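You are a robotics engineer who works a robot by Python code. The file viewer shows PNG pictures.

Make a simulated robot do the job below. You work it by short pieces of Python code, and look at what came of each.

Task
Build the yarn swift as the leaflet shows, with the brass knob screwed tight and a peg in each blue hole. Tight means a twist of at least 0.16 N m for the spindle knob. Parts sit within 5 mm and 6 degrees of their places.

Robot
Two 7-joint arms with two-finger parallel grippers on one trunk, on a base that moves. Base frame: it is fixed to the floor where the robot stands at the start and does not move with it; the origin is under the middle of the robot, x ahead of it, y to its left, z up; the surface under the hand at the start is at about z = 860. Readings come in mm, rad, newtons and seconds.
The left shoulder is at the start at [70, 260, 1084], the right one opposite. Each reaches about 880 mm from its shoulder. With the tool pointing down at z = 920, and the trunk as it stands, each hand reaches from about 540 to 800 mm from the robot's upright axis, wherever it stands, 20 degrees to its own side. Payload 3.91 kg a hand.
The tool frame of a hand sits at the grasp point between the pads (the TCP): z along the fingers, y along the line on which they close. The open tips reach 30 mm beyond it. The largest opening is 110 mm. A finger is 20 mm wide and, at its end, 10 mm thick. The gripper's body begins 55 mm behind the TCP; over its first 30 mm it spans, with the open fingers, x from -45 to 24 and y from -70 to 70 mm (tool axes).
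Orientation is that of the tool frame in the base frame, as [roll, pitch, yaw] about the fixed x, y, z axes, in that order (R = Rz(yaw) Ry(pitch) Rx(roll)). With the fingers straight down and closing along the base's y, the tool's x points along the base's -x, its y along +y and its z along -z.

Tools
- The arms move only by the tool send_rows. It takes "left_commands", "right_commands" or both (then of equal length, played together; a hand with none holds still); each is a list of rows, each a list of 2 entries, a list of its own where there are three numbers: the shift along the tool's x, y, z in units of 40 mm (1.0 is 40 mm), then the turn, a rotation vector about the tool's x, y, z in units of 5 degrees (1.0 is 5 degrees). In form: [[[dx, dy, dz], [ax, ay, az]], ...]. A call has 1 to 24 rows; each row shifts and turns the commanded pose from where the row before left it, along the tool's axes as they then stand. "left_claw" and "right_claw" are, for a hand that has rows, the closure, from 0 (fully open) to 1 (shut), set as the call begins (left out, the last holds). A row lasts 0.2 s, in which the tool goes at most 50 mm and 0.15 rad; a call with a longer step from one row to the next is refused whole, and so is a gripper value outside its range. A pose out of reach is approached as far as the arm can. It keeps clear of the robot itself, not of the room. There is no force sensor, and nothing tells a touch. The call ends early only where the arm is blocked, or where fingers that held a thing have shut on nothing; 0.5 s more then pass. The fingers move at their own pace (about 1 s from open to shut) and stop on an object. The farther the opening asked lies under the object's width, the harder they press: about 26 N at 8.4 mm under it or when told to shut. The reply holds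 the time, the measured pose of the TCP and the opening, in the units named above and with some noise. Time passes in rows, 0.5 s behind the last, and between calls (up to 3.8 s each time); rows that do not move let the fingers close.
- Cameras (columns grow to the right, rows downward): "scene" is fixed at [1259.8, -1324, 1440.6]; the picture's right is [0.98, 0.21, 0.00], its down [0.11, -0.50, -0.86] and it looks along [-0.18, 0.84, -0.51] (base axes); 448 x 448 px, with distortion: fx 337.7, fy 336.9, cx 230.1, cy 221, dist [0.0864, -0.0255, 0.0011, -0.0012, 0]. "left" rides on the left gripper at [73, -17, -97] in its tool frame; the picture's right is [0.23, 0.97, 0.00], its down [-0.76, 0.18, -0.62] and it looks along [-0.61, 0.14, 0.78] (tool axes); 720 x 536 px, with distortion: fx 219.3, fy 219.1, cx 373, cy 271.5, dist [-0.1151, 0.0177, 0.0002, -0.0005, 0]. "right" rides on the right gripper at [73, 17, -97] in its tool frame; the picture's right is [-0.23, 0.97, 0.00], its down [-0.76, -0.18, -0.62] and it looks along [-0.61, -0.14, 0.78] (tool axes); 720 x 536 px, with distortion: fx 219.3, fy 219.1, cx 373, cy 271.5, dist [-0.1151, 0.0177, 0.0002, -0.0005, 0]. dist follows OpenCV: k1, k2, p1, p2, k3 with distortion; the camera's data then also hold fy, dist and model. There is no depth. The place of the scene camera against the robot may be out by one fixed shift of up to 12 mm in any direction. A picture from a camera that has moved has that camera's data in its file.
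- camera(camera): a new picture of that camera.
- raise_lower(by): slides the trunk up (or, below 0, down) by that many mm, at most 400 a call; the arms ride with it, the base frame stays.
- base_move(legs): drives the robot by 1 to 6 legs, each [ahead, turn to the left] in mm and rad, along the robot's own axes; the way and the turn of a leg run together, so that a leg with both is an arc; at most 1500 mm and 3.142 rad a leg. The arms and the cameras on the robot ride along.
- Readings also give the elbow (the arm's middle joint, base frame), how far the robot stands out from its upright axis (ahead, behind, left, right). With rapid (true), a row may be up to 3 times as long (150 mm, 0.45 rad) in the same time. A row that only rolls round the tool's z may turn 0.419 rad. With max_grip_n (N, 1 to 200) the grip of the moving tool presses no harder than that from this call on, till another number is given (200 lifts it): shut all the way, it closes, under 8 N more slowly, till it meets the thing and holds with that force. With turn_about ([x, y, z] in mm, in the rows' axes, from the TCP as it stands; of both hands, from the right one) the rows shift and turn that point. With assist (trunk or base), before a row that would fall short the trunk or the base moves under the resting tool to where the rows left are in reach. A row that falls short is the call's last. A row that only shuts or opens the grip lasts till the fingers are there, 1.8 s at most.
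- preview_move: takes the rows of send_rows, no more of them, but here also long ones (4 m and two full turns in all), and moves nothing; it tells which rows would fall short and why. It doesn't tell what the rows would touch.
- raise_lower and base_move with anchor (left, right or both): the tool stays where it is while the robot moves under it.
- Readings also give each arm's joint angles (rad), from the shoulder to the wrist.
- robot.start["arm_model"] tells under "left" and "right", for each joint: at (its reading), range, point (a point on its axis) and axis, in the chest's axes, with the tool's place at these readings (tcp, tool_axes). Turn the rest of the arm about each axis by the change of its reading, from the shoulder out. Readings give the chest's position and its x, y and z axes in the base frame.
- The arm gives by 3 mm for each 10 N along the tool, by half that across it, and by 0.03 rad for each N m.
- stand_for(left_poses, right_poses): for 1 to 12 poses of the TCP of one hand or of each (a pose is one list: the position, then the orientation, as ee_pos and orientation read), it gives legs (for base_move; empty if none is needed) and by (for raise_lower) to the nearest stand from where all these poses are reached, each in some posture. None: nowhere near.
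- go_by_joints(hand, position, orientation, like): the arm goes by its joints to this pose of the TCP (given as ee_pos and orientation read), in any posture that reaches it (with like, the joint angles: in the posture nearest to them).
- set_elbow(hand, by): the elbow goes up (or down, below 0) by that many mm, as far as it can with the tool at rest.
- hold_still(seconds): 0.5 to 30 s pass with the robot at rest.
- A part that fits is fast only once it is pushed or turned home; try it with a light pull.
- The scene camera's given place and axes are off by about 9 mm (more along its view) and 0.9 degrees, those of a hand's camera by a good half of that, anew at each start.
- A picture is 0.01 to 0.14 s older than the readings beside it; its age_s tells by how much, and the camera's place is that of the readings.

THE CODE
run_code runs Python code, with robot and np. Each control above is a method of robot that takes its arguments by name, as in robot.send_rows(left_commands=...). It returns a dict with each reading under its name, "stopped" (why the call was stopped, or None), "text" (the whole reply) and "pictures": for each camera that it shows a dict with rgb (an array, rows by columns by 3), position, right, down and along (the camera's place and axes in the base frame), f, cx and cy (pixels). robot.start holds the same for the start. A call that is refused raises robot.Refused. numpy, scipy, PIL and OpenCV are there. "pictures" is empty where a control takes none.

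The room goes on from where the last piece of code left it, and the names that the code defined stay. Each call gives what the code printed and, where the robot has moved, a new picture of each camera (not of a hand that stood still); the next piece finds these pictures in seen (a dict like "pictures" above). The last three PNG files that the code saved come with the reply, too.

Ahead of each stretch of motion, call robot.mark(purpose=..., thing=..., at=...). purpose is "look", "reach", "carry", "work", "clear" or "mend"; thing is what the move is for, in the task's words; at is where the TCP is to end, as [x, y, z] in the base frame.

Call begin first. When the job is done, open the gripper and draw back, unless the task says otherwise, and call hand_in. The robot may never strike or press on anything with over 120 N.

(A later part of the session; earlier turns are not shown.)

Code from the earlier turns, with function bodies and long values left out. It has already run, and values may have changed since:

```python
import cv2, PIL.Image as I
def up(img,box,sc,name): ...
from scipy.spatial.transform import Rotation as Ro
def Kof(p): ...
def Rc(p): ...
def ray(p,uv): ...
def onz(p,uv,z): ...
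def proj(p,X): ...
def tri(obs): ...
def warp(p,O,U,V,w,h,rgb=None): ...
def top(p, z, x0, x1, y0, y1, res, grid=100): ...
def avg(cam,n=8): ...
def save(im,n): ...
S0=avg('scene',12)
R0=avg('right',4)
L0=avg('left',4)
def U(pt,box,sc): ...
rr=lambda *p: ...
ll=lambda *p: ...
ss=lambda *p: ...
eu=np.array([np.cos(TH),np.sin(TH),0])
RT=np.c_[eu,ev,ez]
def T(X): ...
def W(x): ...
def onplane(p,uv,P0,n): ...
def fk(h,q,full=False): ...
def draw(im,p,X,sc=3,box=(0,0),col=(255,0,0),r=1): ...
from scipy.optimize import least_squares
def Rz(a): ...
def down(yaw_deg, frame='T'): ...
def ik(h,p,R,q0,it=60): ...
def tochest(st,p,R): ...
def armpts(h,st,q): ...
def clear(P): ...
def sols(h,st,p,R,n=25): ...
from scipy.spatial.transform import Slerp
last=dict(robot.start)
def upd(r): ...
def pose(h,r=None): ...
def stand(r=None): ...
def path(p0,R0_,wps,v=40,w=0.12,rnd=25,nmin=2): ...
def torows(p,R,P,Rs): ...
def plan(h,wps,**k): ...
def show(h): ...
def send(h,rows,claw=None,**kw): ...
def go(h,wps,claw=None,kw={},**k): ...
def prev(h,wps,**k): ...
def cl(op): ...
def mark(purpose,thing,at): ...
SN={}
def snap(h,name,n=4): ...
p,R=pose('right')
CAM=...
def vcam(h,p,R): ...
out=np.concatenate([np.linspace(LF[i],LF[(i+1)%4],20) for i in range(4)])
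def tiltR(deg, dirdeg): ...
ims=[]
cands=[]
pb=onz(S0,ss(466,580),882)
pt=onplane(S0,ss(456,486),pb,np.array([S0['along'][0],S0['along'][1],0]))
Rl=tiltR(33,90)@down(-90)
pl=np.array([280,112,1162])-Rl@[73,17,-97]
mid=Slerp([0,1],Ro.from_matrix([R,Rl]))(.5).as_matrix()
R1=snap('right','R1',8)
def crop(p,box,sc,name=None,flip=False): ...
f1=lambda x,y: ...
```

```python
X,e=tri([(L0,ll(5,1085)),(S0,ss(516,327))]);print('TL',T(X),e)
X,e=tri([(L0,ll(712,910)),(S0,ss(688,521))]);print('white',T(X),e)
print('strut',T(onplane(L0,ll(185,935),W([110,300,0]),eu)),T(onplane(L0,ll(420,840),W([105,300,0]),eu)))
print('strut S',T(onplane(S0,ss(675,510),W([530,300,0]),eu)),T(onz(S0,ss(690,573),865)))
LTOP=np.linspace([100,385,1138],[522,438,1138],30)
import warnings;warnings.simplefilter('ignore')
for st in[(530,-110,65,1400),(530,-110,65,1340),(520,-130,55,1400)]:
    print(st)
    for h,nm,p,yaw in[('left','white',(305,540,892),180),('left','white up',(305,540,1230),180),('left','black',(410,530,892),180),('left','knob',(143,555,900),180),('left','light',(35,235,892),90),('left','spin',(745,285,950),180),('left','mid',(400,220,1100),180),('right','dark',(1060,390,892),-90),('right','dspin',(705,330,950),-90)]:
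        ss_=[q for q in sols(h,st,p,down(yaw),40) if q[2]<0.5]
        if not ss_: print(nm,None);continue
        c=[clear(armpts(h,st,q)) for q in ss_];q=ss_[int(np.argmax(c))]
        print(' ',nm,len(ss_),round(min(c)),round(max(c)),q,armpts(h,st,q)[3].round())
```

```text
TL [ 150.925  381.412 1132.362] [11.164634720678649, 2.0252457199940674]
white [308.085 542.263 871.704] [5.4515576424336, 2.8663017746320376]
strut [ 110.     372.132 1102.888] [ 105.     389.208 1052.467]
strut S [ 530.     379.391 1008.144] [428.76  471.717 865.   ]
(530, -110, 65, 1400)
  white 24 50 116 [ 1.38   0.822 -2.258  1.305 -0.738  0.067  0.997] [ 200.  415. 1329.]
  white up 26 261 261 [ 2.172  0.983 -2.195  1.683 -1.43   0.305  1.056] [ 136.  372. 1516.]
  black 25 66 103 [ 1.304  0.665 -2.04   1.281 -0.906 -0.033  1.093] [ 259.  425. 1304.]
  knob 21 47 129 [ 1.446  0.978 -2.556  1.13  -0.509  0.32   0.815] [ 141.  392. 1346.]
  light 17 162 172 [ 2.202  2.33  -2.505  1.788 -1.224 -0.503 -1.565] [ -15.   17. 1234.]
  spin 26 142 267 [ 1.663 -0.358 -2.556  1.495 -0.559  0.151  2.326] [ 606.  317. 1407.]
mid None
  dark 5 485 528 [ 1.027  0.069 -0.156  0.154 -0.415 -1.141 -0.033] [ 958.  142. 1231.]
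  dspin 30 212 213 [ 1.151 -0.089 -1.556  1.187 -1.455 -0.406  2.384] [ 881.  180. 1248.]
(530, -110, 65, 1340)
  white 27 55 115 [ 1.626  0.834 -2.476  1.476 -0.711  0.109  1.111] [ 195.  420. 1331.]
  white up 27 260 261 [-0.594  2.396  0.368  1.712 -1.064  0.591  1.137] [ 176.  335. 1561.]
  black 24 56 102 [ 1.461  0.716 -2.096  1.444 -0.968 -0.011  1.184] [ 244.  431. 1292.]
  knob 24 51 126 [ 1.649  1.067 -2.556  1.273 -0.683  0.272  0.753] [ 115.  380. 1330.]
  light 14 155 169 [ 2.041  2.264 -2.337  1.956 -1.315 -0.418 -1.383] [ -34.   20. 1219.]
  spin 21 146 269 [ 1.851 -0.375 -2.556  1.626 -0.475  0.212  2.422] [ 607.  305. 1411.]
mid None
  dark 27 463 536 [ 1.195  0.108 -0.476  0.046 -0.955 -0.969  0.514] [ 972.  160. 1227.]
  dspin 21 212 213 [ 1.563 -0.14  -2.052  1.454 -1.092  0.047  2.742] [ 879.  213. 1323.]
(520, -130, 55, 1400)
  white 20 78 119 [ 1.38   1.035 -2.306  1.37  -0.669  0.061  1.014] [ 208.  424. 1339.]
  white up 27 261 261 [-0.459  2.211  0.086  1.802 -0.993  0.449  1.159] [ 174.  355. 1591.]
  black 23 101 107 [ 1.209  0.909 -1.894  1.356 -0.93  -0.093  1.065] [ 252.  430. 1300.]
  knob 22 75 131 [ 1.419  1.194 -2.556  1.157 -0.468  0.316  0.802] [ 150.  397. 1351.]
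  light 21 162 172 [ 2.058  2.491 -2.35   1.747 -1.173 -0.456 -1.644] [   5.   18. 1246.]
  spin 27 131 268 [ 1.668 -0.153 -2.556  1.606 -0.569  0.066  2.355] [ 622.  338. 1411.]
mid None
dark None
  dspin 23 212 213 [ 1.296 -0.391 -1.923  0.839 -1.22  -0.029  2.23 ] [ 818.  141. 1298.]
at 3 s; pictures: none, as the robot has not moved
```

```python
def track(h,st,q,p0,R0_,wps):
    P,Rs=path(p0,R0_,wps,v=25,w=.1);Q=[]
    for a,b in zip(P,Rs):
        q2=ik(h,*tochest(st,a,b),q,80)
        if q2 is None: return Q,a
        q=q2;Q.append(q)
    return Q,None
def toT(h,st,q):
    t,R=fk(h,q);Rb=Rz(np.radians(st[2]));U_,_,V_=np.linalg.svd(Rb@R);return Rb@t+[st[0],st[1],st[3]],U_@V_
def seq(h,st,q,items):
    for nm,wps in items:
        Q,f=track(h,st,q,*toT(h,st,q),wps)
        if f is not None: print('  ',nm,'FAIL',f.round(),Q[-1] if Q else '');return
        q=Q[-1];print('  ',nm,round(min(clear(armpts(h,st,a)) for a in Q)),q.round(2))
    return q
D=down
for st in[(600,-50,80,1400),(570,-80,70,1400),(580,-90,65,1380)]:
    print(st)
    seq('left',st,np.array(last['left_joint angles']),[('white',[((305,560,1220),D(180)),((305,540,892),D(180))]),
      ('spin',[((330,560,1020),None),((660,540,1040),None),((705,285,1000),None),((705,285,935),None)]),
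      ('light',[((700,330,1200),D(170)),((350,480,1200),D(130)),((0,320,1180),D(90)),((35,235,892),None)]),
      ('lspin',[((10,270,1000),None),((0,330,1210),D(90)),((350,480,1210),D(130)),((745,340,1200),D(180)),((745,285,950),None)]),
      ('black',[((720,300,1040),None),((660,540,1040),None),((410,550,1000),None),((410,530,892),None)]),
      ('knob',[((400,560,1000),None),((143,560,1000),None),((143,555,900),None)])])
    seq('right',st,np.array(last['right_joint angles']),[('dark',[((1060,390,1050),D(-90)),((1060,390,892),None)]),('dspin',[((1060,390,1020),None),((705,330,1020),None),((705,330,945),None)])])
```

```text
(600, -50, 80, 1400)
   white 114 [ 1.49  0.55 -2.55  1.33 -0.56  0.14  1.06]
   spin 114 [ 1.45 -0.29 -2.24  1.67 -0.95 -0.17  2.11]
   light FAIL [ 142.  385. 1188.] [ 2.507  1.316 -2.498  2.124 -1.456  0.17  -0.353]
   dark 538 [ 1.39  0.65 -2.24  1.38 -0.78 -0.01  2.17]
   dspin FAIL [ 788.  344. 1020.] [ 1.505  0.342 -1.925  1.961 -1.242 -0.197  2.992]
(570, -80, 70, 1400)
   white 118 [ 1.49  0.73 -2.52  1.38 -0.57  0.1   1.08]
   spin 114 [ 1.45 -0.14 -2.21  1.67 -0.96 -0.17  2.14]
   light FAIL [ 209.  416. 1192.] [ 2.485  1.301 -2.458  2.178 -1.456  0.179  0.027]
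   dark 523 [ 1.35  0.31 -2.25  0.91 -0.83  0.25  1.99]
   dspin 212 [ 1.4  -0.11 -2.06  1.5  -1.09 -0.14  2.84]
(580, -90, 65, 1380)
   white 119 [ 1.54  0.91 -2.52  1.45 -0.6   0.08  1.04]
   spin 114 [ 1.49 -0.01 -2.19  1.81 -0.99 -0.21  2.21]
   light FAIL [ 276.  446. 1196.] [ 2.494  1.235 -2.43   2.135 -1.456  0.243  0.252]
   dark 516 [ 1.36  0.13 -2.29  0.74 -0.87  0.36  1.95]
   dspin 213 [ 1.43 -0.23 -2.04  1.38 -1.12 -0.06  2.77]
at 3 s; pictures: none, as the robot has not moved
```

```python
def back(st,d,turn=0,z=None):
    a=np.radians(st[2]);return (st[0]-d*np.cos(a),st[1]-d*np.sin(a),st[2]+turn,z or st[3])
st=(590,-85,70,1400)
q=seq('left',st,np.array(last['left_joint angles']),[('white',[((305,560,1220),D(180)),((305,540,892),D(180))]),('knob',[((143,555,900),None)]),('black',[((410,530,892),None)]),
      ('spin',[((430,560,1020),None),((660,540,1040),None),((705,285,1000),None),((705,285,935),None),((705,285,1020),None)])])
for d in(100,150,200):
  for zc,vc in[(1075,220),(1000,110)]:
    s2=back(st,d);print(np.round(s2),zc)
    seq('left',s2,q,[('light',[((450,vc,zc),D(160)),((150,vc,zc),D(110)),((35,235,1000),D(90)),((35,235,892),None)]),
      ('lspin',[((20,235,zc),None),((100,vc,zc),D(150)),((250,vc,zc),D(180)),((600,vc,zc),None),((745,285,1020),None),((745,285,950),None)])])
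s3=back(st,220,-25);print(np.round(s3))
for nm,p in[('peg1',(150,205,1000)),('peg4',(315,205,1000)),('guide',(370,205,1000)),('up',(370,205,1130)),('h1',(510,285,1070)),('h2',(705,90,1070)),('h3',(705,480,1070)),('h4',(900,285,1070)),('g',(943,90,1010))]:
    S=sols('left',s3,p,D(150),30);print(nm,len(S),np.round(sorted(set(np.round([a[2] for a in S],1))),1))
```

```text
white 115 [ 1.48  0.77 -2.51  1.34 -0.57  0.13  1.03]
   knob 116 [ 1.43  0.95 -2.55  1.06 -0.5   0.37  0.72]
   black 102 [ 1.44  0.61 -2.38  1.38 -0.69  0.04  1.18]
   spin 105 [ 1.59 -0.04 -2.04  1.9  -1.12 -0.13  2.25]
[ 556. -179.   70. 1400.] 1075
   light FAIL [ 376.  220. 1075.] [ 1.93   0.586 -2.507  2.503 -0.857 -0.344  1.499]
[ 556. -179.   70. 1400.] 1000
   light FAIL [ 451.  114. 1001.] [ 1.556  0.102 -2.396  2.503 -1.009 -0.642  2.256]
[ 539. -226.   70. 1400.] 1075
   light 159 [ 1.47  1.39 -2.56  1.59 -0.48 -0.03 -1.04]
   lspin 164 [ 1.42 -0.23 -2.16  0.94 -1.03  0.19  1.61]
[ 539. -226.   70. 1400.] 1000
   light FAIL [ 375.  110. 1000.] [ 1.515  0.473 -2.337  2.503 -1.071 -0.643  1.735]
[ 522. -273.   70. 1400.] 1075
   light 159 [ 1.47  1.28 -2.55  1.49 -0.5   0.04 -0.97]
   lspin 164 [ 1.37 -0.38 -2.43  0.52 -0.94  0.54  1.52]
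[ 522. -273.   70. 1400.] 1000
   light 163 [ 1.41  1.3  -2.45  1.49 -0.54  0.03 -1.  ]
   lspin 165 [ 1.39 -0.38 -2.47  0.56 -0.9   0.55  1.57]
[ 515. -292.   45. 1400.]
peg1 18 [-2.1 -2.  -1.2 -1.1 -1.   1.8  2.1]
peg4 24 [-2.6 -2.5 -2.4 -2.2 -2.1 -1.9 -1.8 -1.6 -1.2 -0.9  0.4  2.5  2.6]
guide 23 [-2.6 -2.5 -2.4 -2.3 -2.2 -2.1 -2.  -1.5 -1.3 -0.3  0.1  0.2  2.   2.1]
up 0 []
h1 25 [-2.6 -2.5 -2.4 -2.3 -2.2 -2.  -1.9 -1.7 -1.6  0.   0.2  0.6  1.8  2.5]
h2 17 [-2.6 -2.5 -2.4 -2.3 -2.2 -2.  -1.9 -1.8 -1.7]
h3 22 [-2.6 -2.5 -2.4 -2.3  0.   0.1  0.2  2.3  2.4]
h4 22 [-2.6 -2.5 -2.4 -2.2 -0.5 -0.3  2.3  2.6]
g 19 [-2.6 -2.5 -2.4 -2.3 -2.2 -2.1 -2.  -1.9 -0.7 -0.1]
at 3 s; pictures: none, as the robot has not moved
```

```python
mark('reach','white washer',(305,540,892))
r=upd(robot.raise_lower(by=316));print(r['text'])
R2=snap('right','R2');L1=snap('left','L1')
st=stand();print(st)
assert not r['stopped'] and last['left_ee_pos'][2]>1380
r=upd(robot.base_move(legs=[[0,float(np.radians(-42-st[2]))],[272,0],[971,float(np.radians(112))]]));print(r['text'])
show('left');show('right')
R3=snap('right','R3');L2=snap('left','L2')
save(np.hstack([R2['rgb'],L1['rgb']]),'a.png')
```

```text
time_s: 7.0
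left_ee_pos: [616.7, 223.2, 1410.9]
left_orientation: [-3.141, 0.0, 3.141]
left_opening: 110.0
left_joint angles: [2.293, 0.098, -2.402, 0.988, -1.457, 0.981, 2.197]
left_elbow: [369.1, 276.6, 1632.7]
right_ee_pos: [744.2, -234.6, 1434.6]
right_orientation: [-3.141, 0.572, -2.313]
right_opening: 110.0
right_joint angles: [2.164, 0.283, -2.244, 0.778, -0.909, 0.892, 1.583]
right_elbow: [387.2, -343.0, 1590.5]
trunk travel left (down, up): [-910.0, 30.0]
robot x, y, heading: [3.0, -2.1, -0.001]
stands out: [808.0, 284.0, 358.0, 423.0]
chest position: [1.5, -1.0, 1399.5]
chest axes: [[1.0, 0.0, -0.0005], [0.0, 1.0, 0.0002], [0.0005, -0.0002, 1.0]]
[-407.422 -104.299   42.6   1399.5  ]
time_s: 18.4
left_ee_pos: [1210.0, -209.3, 1410.5]
left_orientation: [3.141, 0.0, -2.689]
left_opening: 110.0
left_joint angles: [2.293, 0.094, -2.402, 0.984, -1.461, 0.983, 2.194]
left_elbow: [967.8, -270.8, 1632.6]
right_ee_pos: [1524.3, -565.8, 1436.0]
right_orientation: [3.137, 0.573, -1.862]
right_opening: 110.0
right_joint angles: [2.164, 0.281, -2.243, 0.773, -0.913, 0.895, 1.58]
right_elbow: [1252.7, -817.9, 1589.6]
trunk travel left (down, up): [-910.0, 30.0]
robot x, y, heading: [753.7, -682.8, 0.452]
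stands out: [809.0, 284.0, 357.0, 422.0]
chest position: [754.3, -680.9, 1399.2]
chest axes: [[0.8988, 0.4384, -0.0007], [-0.4384, 0.8988, -0.0001], [0.0006, 0.0004, 1.0]]
cut short: leg 3
left p [ 623.1  560.4 1410.5] yaw -111.47 z [-0.001  0.    -1.   ] open 110.0 q [2.293, 0.094, -2.402, 0.984, -1.461, 0.983, 2.194] elb [ 486.  351. 1633.] stand [ 606.9  -95.2   68.6 1399.2] t 18.4 stopped None
right p [1095.8  510.7 1436. ] yaw -64.08 z [-0.241  0.486 -0.84 ] open 110.0 q [2.164, 0.281, -2.243, 0.773, -0.913, 0.895, 1.58] elb [1067.  141. 1590.] stand [ 606.9  -95.2   68.6 1399.2] t 18.4 stopped None
at 18 s; pictures: scene, right, left, a.png
```

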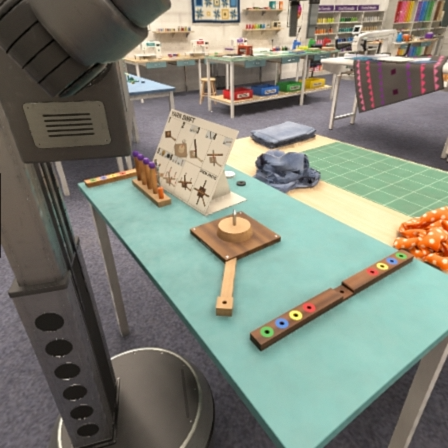

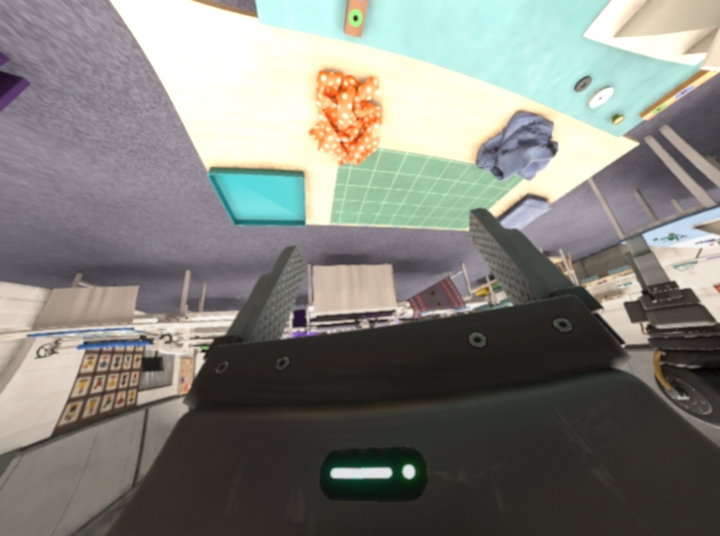

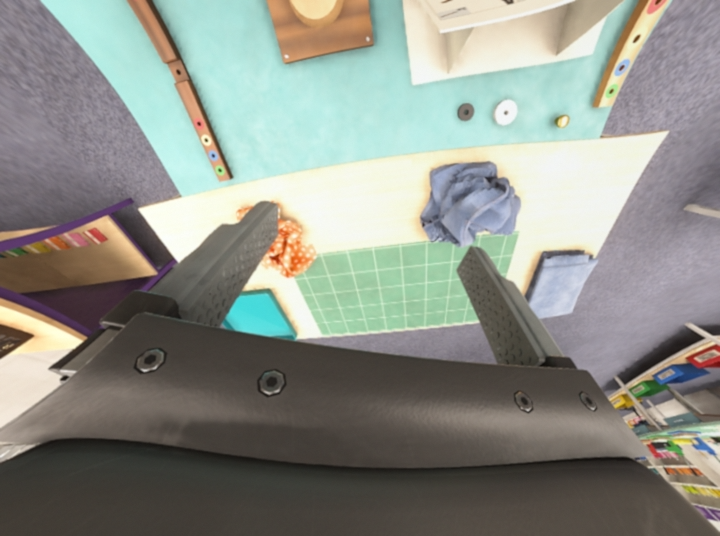

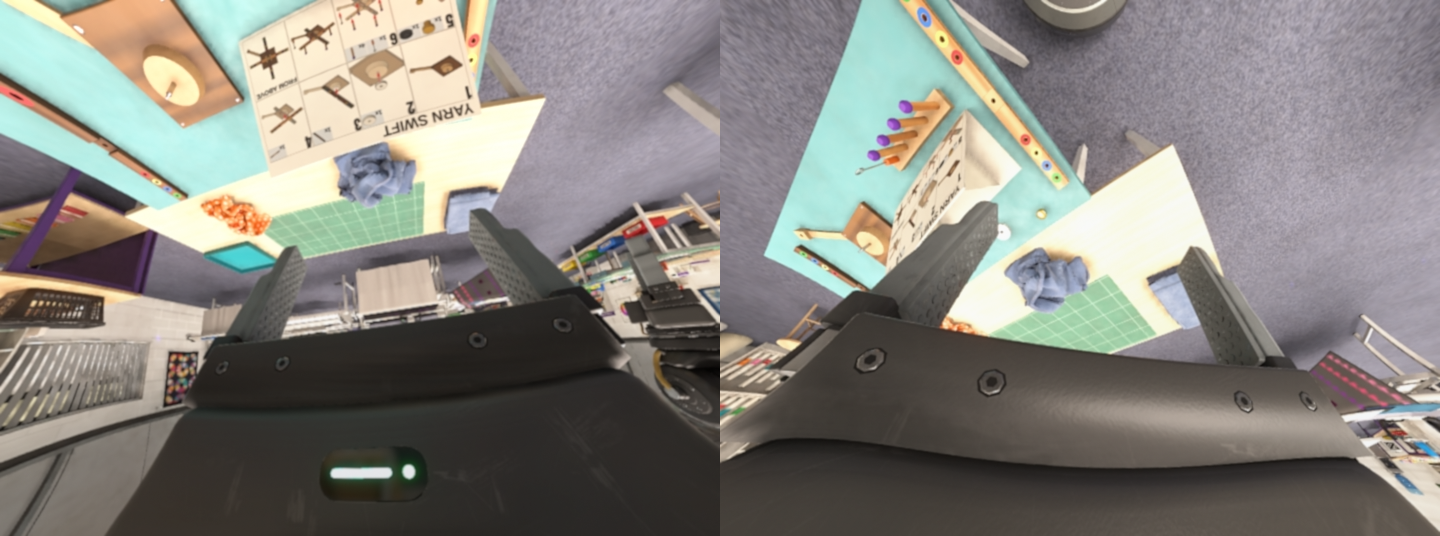

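```python
def fkw(h,r):
    t,R=fk(h,r[h+'_joint angles']);A=np.array(r['chest axes']).T
    return T(A@t+r['chest position']),RT.T@A@R
for k,p in SN.items():
    h=p['hand'];t,R=pose(h,p['read']);t2,R2_=fkw(h,p['read'])
    print(k,R.T@(T(p['position'])-t),np.degrees(Ro.from_matrix((Rc(p)@RT@R).T@CAM[h][1]).as_rotvec()),'fk-read',t2-t,np.degrees(Ro.from_matrix(R2_@R.T).as_rotvec()))
crop(L2,(110,0,420,200),4.5,'a.png');crop(L2,(390,0,700,160),4.5,'b.png');crop(R2,(0,0,520,220),2.8,'c.png')
```

```text
R0 [ 71.928  16.643 -98.062] [ 0.034  0.057 -0.091] fk-read [-1.015 -0.568  0.32 ] [-0.035  0.002  0.057]
L0 [ 71.789 -18.098 -93.989] [-0.037 -0.083  0.034] fk-read [-0.687 -0.763 -1.472] [ 0.057  0.036 -0.053]
R1 [ 72.831  17.185 -97.509] [ 0.046 -0.035 -0.016] fk-read [-0.4   -0.156  0.446] [ 0.063 -0.115 -0.031]
R2 [ 72.638  17.051 -98.153] [ 0.101 -0.002 -0.042] fk-read [ 0.802 -0.066  0.045] [-0.013  0.093 -0.075]
L1 [ 71.29  -17.299 -95.19 ] [-0.023 -0.052  0.001] fk-read [ 0.233  1.269 -0.755] [-0.06   0.095  0.002]
R3 [ 73.256  16.339 -95.628] [ 0.133  0.029 -0.007] fk-read [ 0.053  0.709 -0.76 ] [-0.008 -0.122 -0.076]
L2 [ 72.765 -16.266 -96.61 ] [-0.064 -0.024 -0.065] fk-read [ 0.341 -0.386 -0.131] [-0.124  0.025  0.012]
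at 18 s; pictures: a.png, b.png, c.png
```

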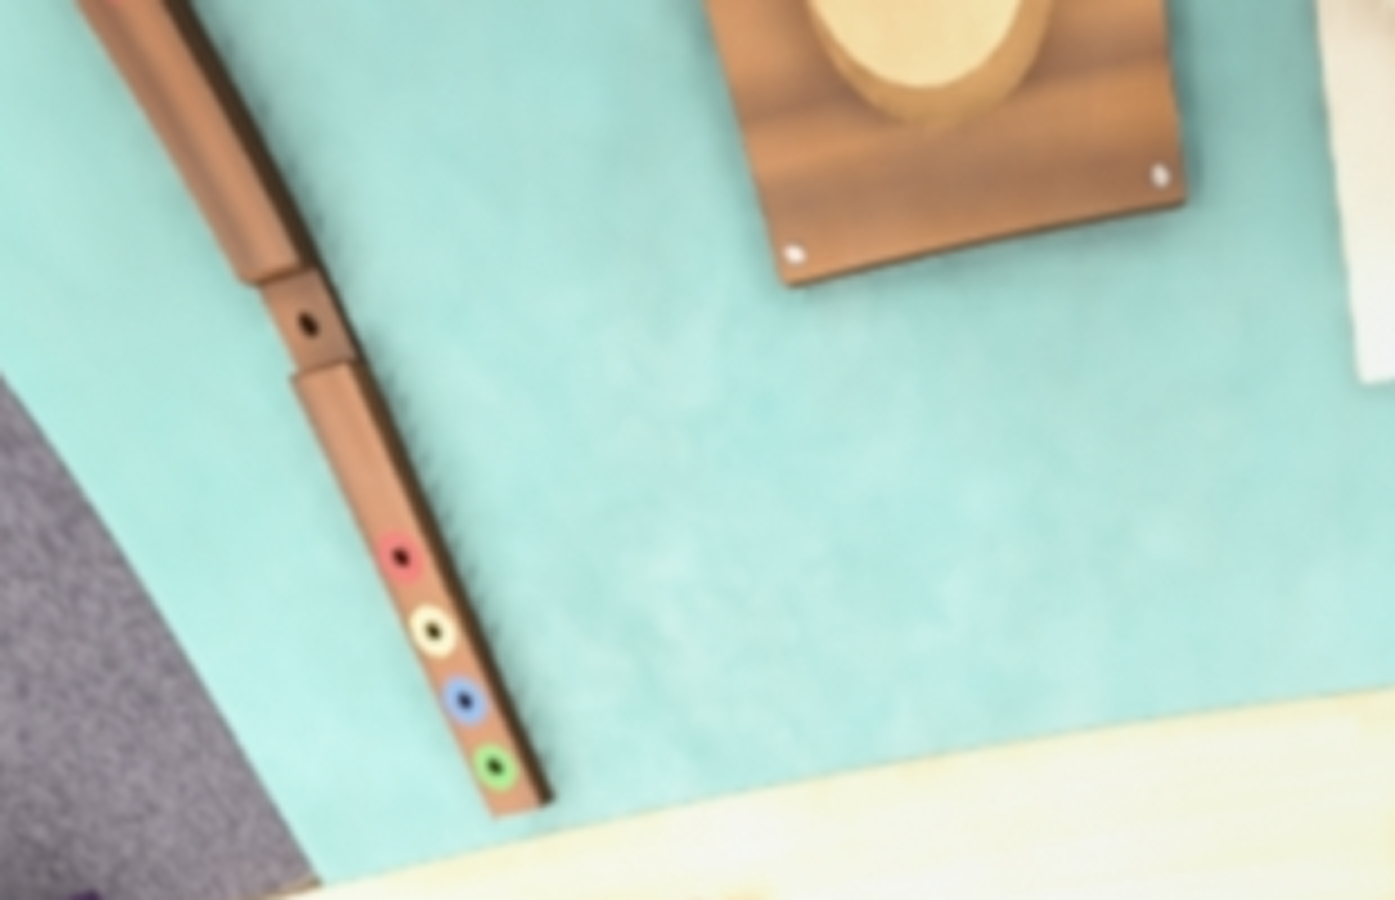

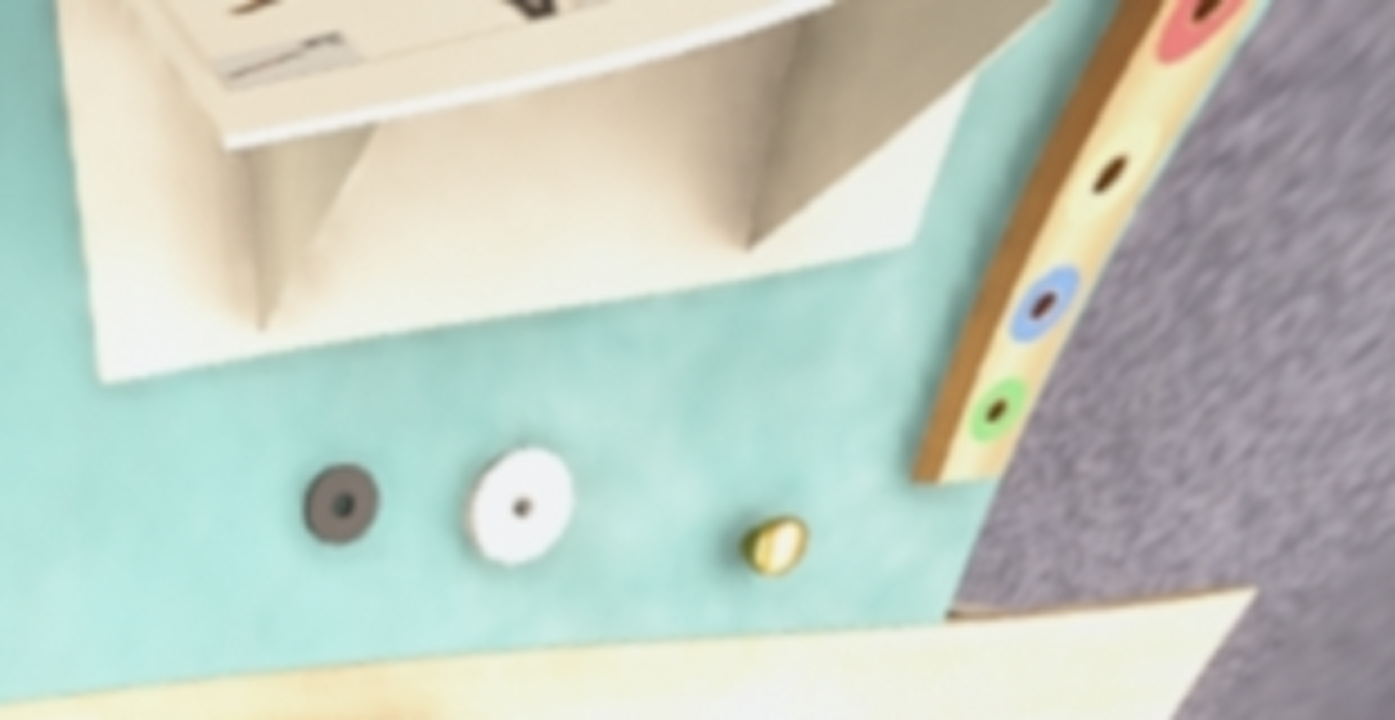

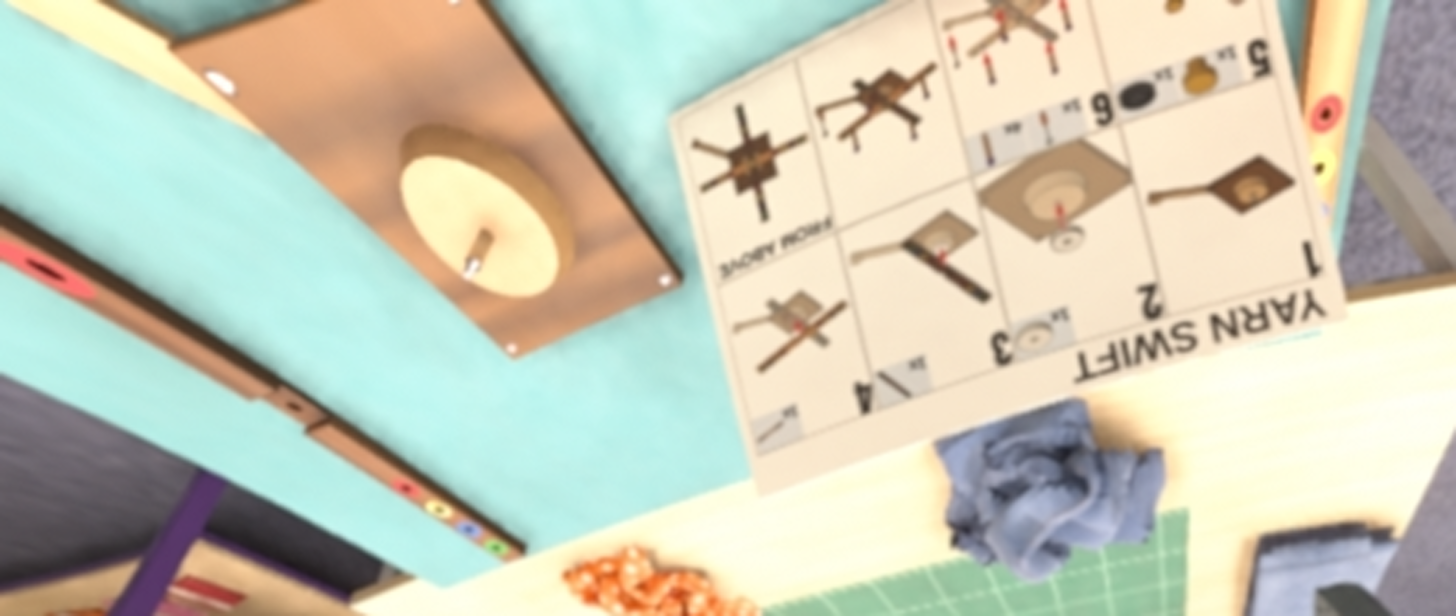

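```python
crop(L1,(30,0,370,290),4,'a.png');crop(R3,(330,0,720,140),3.6,'b.png');crop(S0,(180,190,430,360),5.5,'c.png')
```

```text
at 18 s; pictures: a.png, b.png, c.png
```

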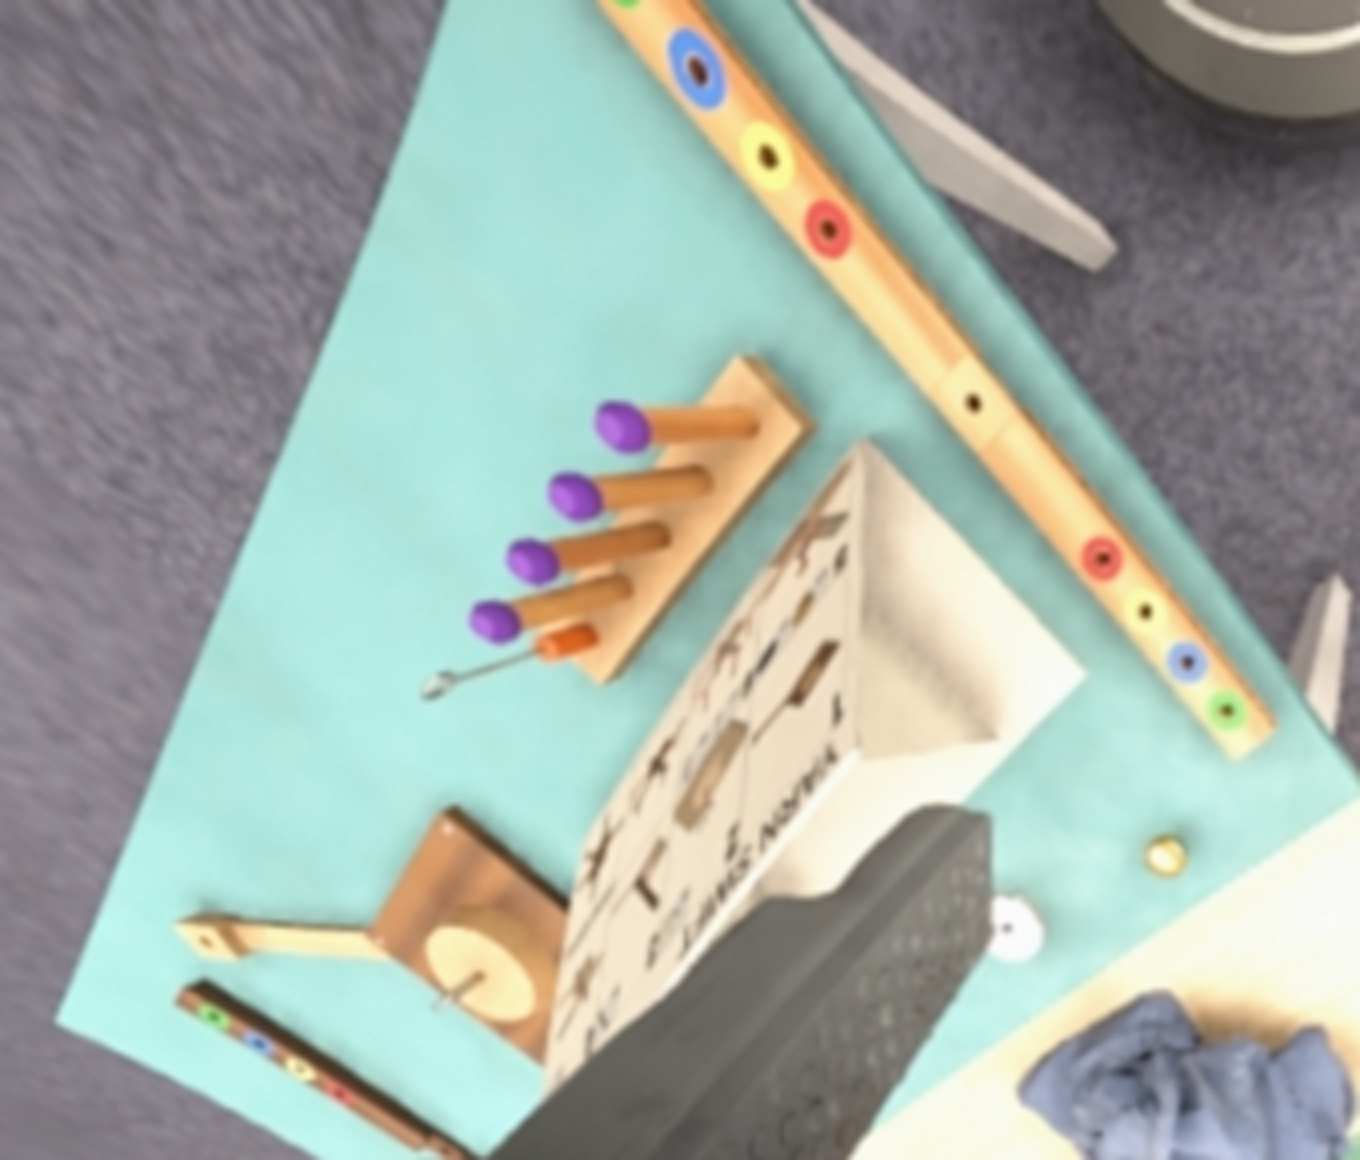

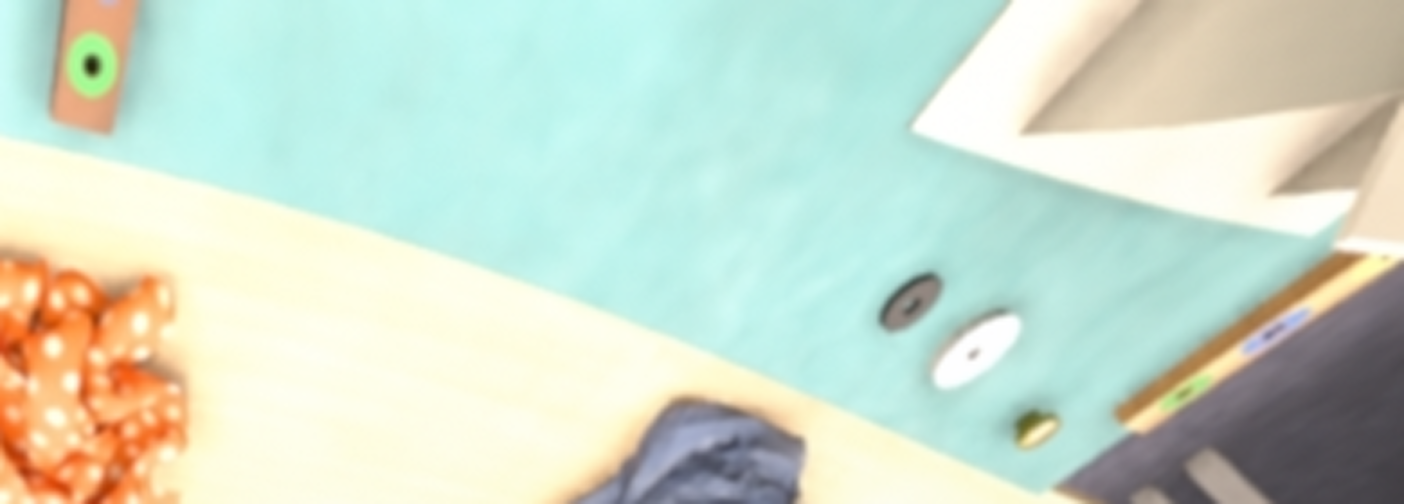

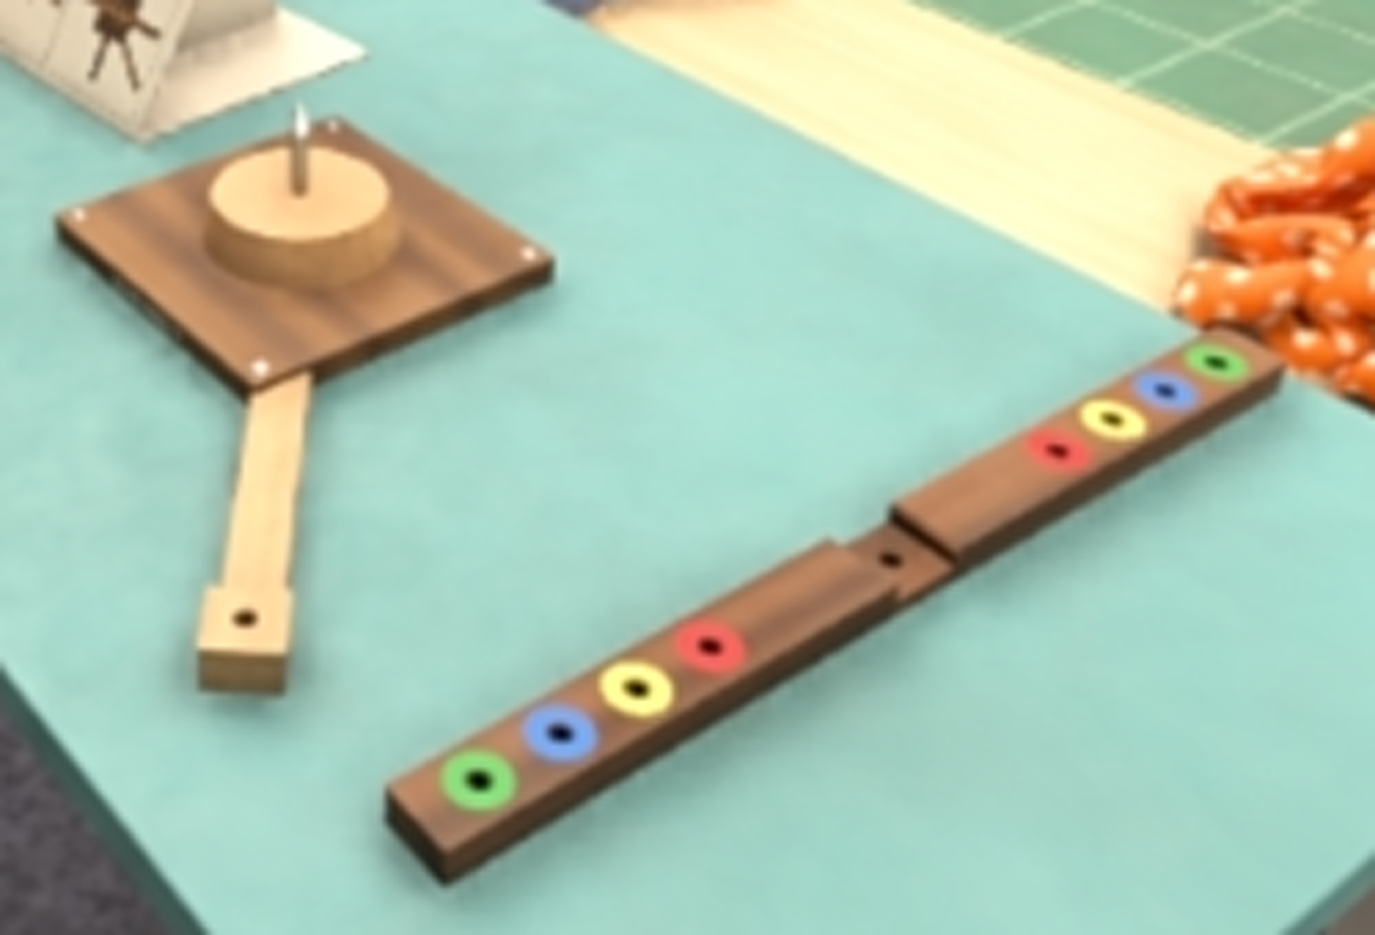

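```python
S0['hand']='scene';SN['S0']=S0
OBS={}
def add(im,box,sc,sig=.4,**pts):
    for k,v in pts.items(): OBS[(im,k)]=(U(v,box,sc),sig)
add('R0',(360,0),3,lg1=(323,14),lb1=(433,113),ly1=(529,208),lr1=(609,292),lc=(776,484),lr2=(890,624),ly2=(923,666),lb2=(955,703),lg2=(985,737))
add('R0',(360,0),3,.8,kFL=(426,536),kBL=(508,606),kFR=(71,937))
add('L0',(0,0),3,lc=(526,302),lr2=(739,518),ly2=(807,586),lb2=(871,649),lg2=(929,706))
add('L0',(0,0),3,.8,kFL=(20,139),kBL=(284,337),kBR=(163,660),knob=(871,857))
add('R1',(0,0),3.5,sFL=(300,397),sBL=(737,705),sBR=(515,785),dc=(190,846))
add('R1',(0,0),3.5,.8,kFR=(844,63),fBR=(708,498),tip=(393,795),dg2=(549,963),dy2=(453,934))
add('R1',(300,0),4,lc=(1101,219),p4=(140,362),p3=(443,279),p2=(756,217),p1=(1081,142))
add('R2',(0,0),2.8,sFR=(220,82),sBL=(665,280),sBR=(512,348),dr1=(47,269),dc=(294,406),dr2=(406,488),dy2=(439,510),db2=(469,529),dg2=(496,547),lr2=(1325,114),ly2=(1319,167))
add('R2',(0,0),2.8,.8,fBR=(671,114),fTR=(759,496),fTL=(1348,322),tip=(466,276))
add('L2',(110,0),4.5,dc=(308,324),dr2=(401,557),dy2=(433,631),db2=(464,701),dg2=(495,766),sBR=(795,253),sBL=(1160,175))
add('L2',(390,0),4.5,ly2=(1110,174),lb2=(1045,304),lg2=(997,410),white=(522,507),black=(343,504))
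add('L2',(390,0),4.5,.8,knob=(782,546),footR=(103,384),footL=(912,243),fTR=(224,138))
add('L1',(30,0),4,lb1=(698,70),ly1=(768,156),lr1=(828,229),lc=(973,402),lr2=(1102,558),ly2=(1145,611),lb2=(1187,662),lg2=(1227,710),white=(1007,929),sFL=(448,828),sFR=(380,941),gh=(206,940),dg1=(213,1016),db1=(258,1044),dy1=(300,1069))
add('L1',(30,0),4,.8,knob=(1165,858),footL=(1087,673),fTL=(855,752),tip=(436,1006),kFL=(741,357),kBL=(806,428),kBR=(600,684))
add('R3',(330,0),3.6,dg2=(92,65),black=(912,304),white=(974,354),lb2=(1273,333),lg2=(1184,395))
add('R3',(330,0),3.6,.8,footR=(912,128),knob=(1040,434),fTR=(1335,244))
add('S0',(180,190),5.5,.3,sFL=(79,215),sBL=(334,125),sBR=(529,253),sFR=(260,367),gh=(245,618),dg1=(479,779),db1=(560,733),dy1=(637,688),dr1=(710,646),dc=(890,559),dr2=(1058,450),dy2=(1112,419),db2=(1165,390),dg2=(1216,361))
add('S0',(180,190),5.5,.7,tip=(302,103),footR=(368,51))
add('S0',(0,0),3,.6,lg1=(279,541),lb1=(310,533),lr1=(368,520),kFR=(477,607),fTL=(516,327),fTR=(717,390),white=(688,520),black=(723,547))
CAL={h:np.zeros(6) for h in('left','right','scene')};PT={}
def C(p,cal=None):
    # calibrated camera in table frame
    if isinstance(p,str):p=SN[p]
    c=CAL[p['hand']] if cal is None else cal
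    A=Rc(p)@RT;u_,_,v_=np.linalg.svd(A);A=u_@v_
    q=dict(p);q['position']=T(p['position'])+c[:3]@A
    q['right'],q['down'],q['along']=cv2.Rodrigues(np.radians(c[3:]))[0]@A
    return q
def bundle(extra=None,verbose=True):
    names=sorted({k for _,k in OBS if sum(1 for _,k2 in OBS if k2==k)>1});hs=list(CAL)
    X0=np.array([PT[k] if k in PT else tri([(C(i),OBS[i,k2][0]) for i,k2 in OBS if k2==k])[0] for k in names])
    by={}
    for (i,k),(uv,sg) in OBS.items():
        if k in names: by.setdefault(i,[]).append((names.index(k),*uv,sg))
    by={i:np.array(v) for i,v in by.items()}
    def f(x):
        X=x[18:].reshape(-1,3);res=[]
        for i,a in by.items():
            j=hs.index(SN[i]['hand']);res.append(np.nan_to_num((proj(C(i,x[6*j:6*j+6]),X[a[:,0].astype(int)])-a[:,1:3])/a[:,3:]).ravel())
        res.append(x[:18]/np.array([4,4,4,.5,.5,.5]*2+[12,12,15,1,1,1]))
        if extra: res.append(np.array(extra(dict(zip(names,X)))))
        return np.concatenate(res)
    s=least_squares(f,np.r_[np.concatenate([CAL[h] for h in hs]),X0.ravel()],loss='soft_l1',f_scale=2)
    sd=np.sqrt(np.diag(np.linalg.pinv(s.jac.T@s.jac)))
    for j,h in enumerate(hs): CAL[h]=s.x[6*j:6*j+6];print(h,CAL[h].round(2),sd[6*j:6*j+6].round(2))
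    for j,k in enumerate(names):
        PT[k]=s.x[18+3*j:21+3*j]
        if verbose is True or (verbose and k in verbose):print(k,PT[k].round(1),sd[18+3*j:21+3*j].round(1))
    for i,a in by.items():
        e=proj(C(i),np.array([PT[names[int(j)]] for j in a[:,0]]))-a[:,1:3];n=np.linalg.norm(e,axis=1)
        print(i,'rms %.2f'%np.sqrt((n**2).mean()),[(names[int(a[j,0])],e[j].round(1).tolist()) for j in range(len(a)) if n[j]>2.5*a[j,3]],end='; ')
bundle()
```

```text
left [-5.33 -0.5  16.05  0.52 -0.46  0.31] [1.87 2.   2.16 0.06 0.07 0.06]
right [-7.7   2.66  4.16 -0.14 -0.08  0.22] [1.83 2.71 1.22 0.07 0.06 0.05]
scene [-2.05  7.38 11.16 -0.25  0.71 -0.24] [2.94 5.02 3.46 0.23 0.12 0.16]
black [391.5 530.3 869. ] [2.2 0.9 3.3]
db1 [1051.2  148.7  883.7] [2.7 1.3 3.1]
db2 [1054.2  529.7  881.9] [2.  1.1 3. ]
dc [1051.3  340.4  871.1] [2.2 0.9 2.9]
dg1 [1050.3  109.1  883.6] [2.8 1.3 3.1]
dg2 [1054.6  569.3  881.9] [1.9 0.9 3. ]
dr1 [1050.4  230.3  881.5] [2.4 1.  2.9]
dr2 [1053.3  450.1  881.7] [2.1 1.  2.9]
dy1 [1051.3  188.7  883.5] [2.6 1.3 3.1]
dy2 [1053.6  489.8  882. ] [2.1 1.  2.9]
fBR [529.6 270.  869.5] [3.6 2.1 5.2]
fTL [ 107.   390.9 1128. ] [2.  1.2 3. ]
fTR [ 523.3  421.7 1126.5] [2.  0.7 2.9]
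footL [102.5 432.8 868.1] [2.4 1.4 3.6]
footR [519.  462.2 865.6] [2.6 1.  3.7]
gh [934.2  83.1 886.7] [2.9 1.2 3. ]
kBL [135.8 221.1 885. ] [2.  1.  2.8]
kBR [390.7 218.3 878.8] [5.8 2.5 4.7]
kFL [136.1 171.6 885.1] [2.1 1.  2.8]
kFR [385.1 173.1 882.3] [2.3 0.9 3.1]
knob [138.5 562.  886.4] [2.  1.2 3.1]
lb1 [ 49.2  86.8 883.2] [2.  0.9 2.7]
lb2 [ 36.3 465.5 884.8] [1.7 0.8 2.7]
lc [ 42.5 276.1 883.6] [1.8 0.9 2.7]
lg1 [ 50.8  47.4 882.3] [2.6 1.1 4.4]
lg2 [ 34.9 505.5 884.8] [1.6 0.9 2.7]
lr1 [ 46.8 166.4 883.6] [1.9 1.  2.7]
lr2 [ 39.1 385.7 884.4] [1.7 0.9 2.7]
ly1 [ 48.2 126.9 883.9] [2.  0.9 2.7]
ly2 [ 37.9 425.5 884.5] [1.7 0.9 2.7]
sBL [609.8 367.2 880. ] [1.9 0.8 2.7]
sBR [787.2 368.2 879.4] [2.  0.8 2.8]
sFL [610.2 189.3 880. ] [2.3 0.7 2.8]
sFR [789.3 190.4 880.7] [2.3 0.8 2.9]
tip [698.9 279.3 959.9] [2.7 1.1 3. ]
white [292.9 537.7 876. ] [1.9 0.8 2.9]
R0 rms 0.30 []; L0 rms 0.38 []; R1 rms 0.56 []; R2 rms 0.61 []; L2 rms 0.50 []; L1 rms 0.43 []; R3 rms 0.37 []; S0 rms 0.35 [];
at 18 s; pictures: none, as the robot has not moved
```

```python
LTOP=np.linspace(PT['fTL'],PT['fTR'],30)+[0,3,0]
def mount(h):
    ts=[];Rs=[]
    for p in SN.values():
        if p['hand']!=h: continue
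        t,R=pose(h,p['read']);A=Rc(p)@RT
        ts.append(A@(t-T(p['position'])));Rs.append(A@R)
    return np.mean(ts,0),Ro.from_matrix(np.array(Rs)).mean().as_matrix(),np.std(ts,0)
for h in('left','right'):
    t,R,sd=mount(h);print(h,-R.T@t,sd)
def both(wl,wr,cll=None,clr=None,preview=False,kl={},kr={},**kw):
    a=plan('left',wl,**kl);b=plan('right',wr,**kr);n=max(len(a),len(b))
    a=plan('left',wl,nmin=n,**kl);b=plan('right',wr,nmin=n,**kr)
    if preview: print(n,robot.preview_move(left_commands=a,right_commands=b)['text']);return
    if cll is not None: kw['left_claw']=cll
    if clr is not None: kw['right_claw']=clr
    for i in range(0,n,24):
        r=upd(robot.send_rows(left_commands=a[i:i+24],right_commands=b[i:i+24],**kw))
        if r['stopped']: print(r['text']);break
    show('left');show('right');return r
wl=[((320,548,1160),D(185)),((293,538,1000),D(180))];wr=[((1051,340,990),D(-90.5))]
seq('left',stand(),np.array(last['left_joint angles']),[('w',wl),('w2',[((293,538,893),None)])])
seq('right',stand(),np.array(last['right_joint angles']),[('d',wr),('d2',[((1051,340,893),None)]),('d3',[((1051,340,1020),None),((699,279,1020),D(-87)),((699,279,950),None)])])
both(wl,wr,preview=True)
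both(wl+[((293,538,892),None)],wr+[((1051,340,892),None)],preview=True)
```

```text
left [ 71.947 -17.224 -95.262] [0.923 0.545 1.022]
right [ 72.664  16.804 -97.338] [0.427 0.894 0.639]
   w 130 [ 1.8   0.95 -2.56  1.55 -0.77  0.15  0.96]
   w2 119 [ 1.48  0.84 -2.52  1.31 -0.56  0.16  0.96]
   d 534 [ 1.58  0.42 -2.19  1.43 -0.96  0.1   2.24]
   d2 531 [ 1.39  0.34 -2.24  1.19 -0.83  0.09  2.15]
   d3 228 [ 1.37 -0.2  -2.02  1.56 -1.16 -0.19  2.91]
15 every row is in reach
18 every row is in reach
at 18 s; pictures: scene
```

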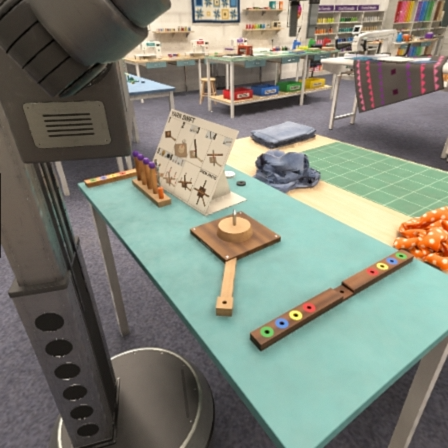

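```python
wl=[((320,548,1160),D(185)),((293,538,1010),D(180))]
mark('reach','white washer',(293,538,893))
r=both(wl,wr,cl(85),cl(70))
def lclear(): return clear(armpts('left',stand(),np.array(last['left_joint angles'])))
print('clear',lclear())
L3=snap('left','L3');R4=snap('right','R4')
```

```text
left p [ 294.3  536.9 1011.5] yaw 179.94 z [-0.001 -0.004 -1.   ] open 85.2 q [1.62, 1.056, -2.147, 1.52, -1.042, 0.052, 0.843] elb [ 170.  375. 1392.] stand [ 607.6  -96.4   68.6 1401.7] t 21.8 stopped None
right p [1053.5  339.9  989.2] yaw -90.38 z [ 0.006  0.005 -1.   ] open 70.3 q [1.573, 0.426, -2.178, 1.415, -0.969, 0.086, 2.224] elb [1127.  155. 1388.] stand [ 607.6  -96.4   68.6 1401.7] t 21.8 stopped None
clear 130.47117388998248
at 22 s; pictures: scene, right, left
```

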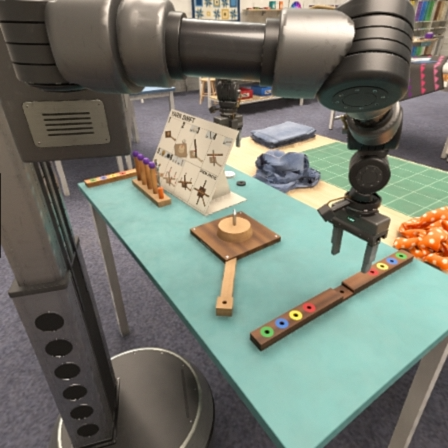

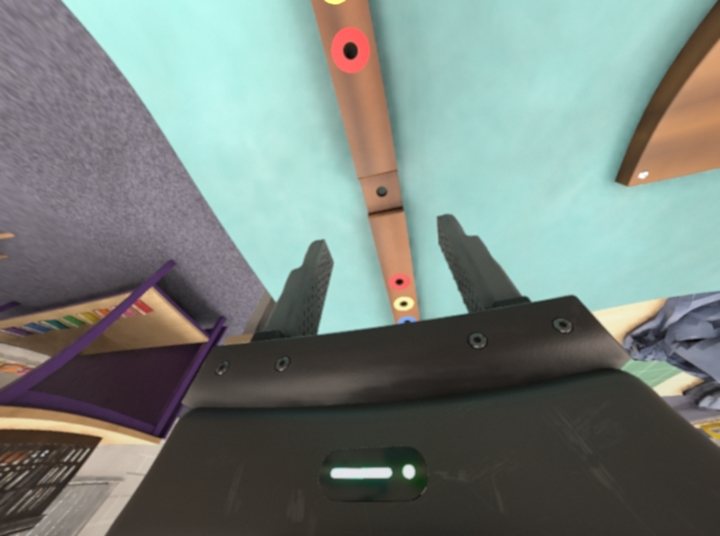

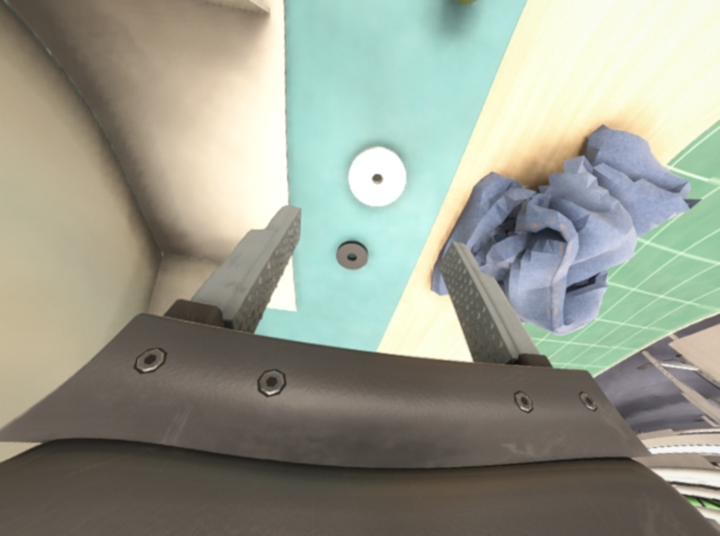

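```python
crop(L3,(240,130,520,330),5,'a.png');crop(R4,(280,150,520,340),6,'b.png')
save(np.hstack([crop(R4,(310,10,390,90),6),crop(R4,(600,130,680,210),6)]),'c.png')
for k in('white','black','footR'):print(k,(proj(C('L3'),PT[k])-[240,130]+.5)*5-.5)
for k in('dc','dr2','dy2'):print(k,(proj(C('R4'),PT[k])-[280,150]+.5)*6-.5)
```

```text
white [696.185 262.102]
black [568.544 635.059]
footR [289.55  906.607]
dc [617.774 257.271]
dr2 [720.471 795.307]
dy2 [746.835 925.714]
at 22 s; pictures: a.png, b.png, c.png
```

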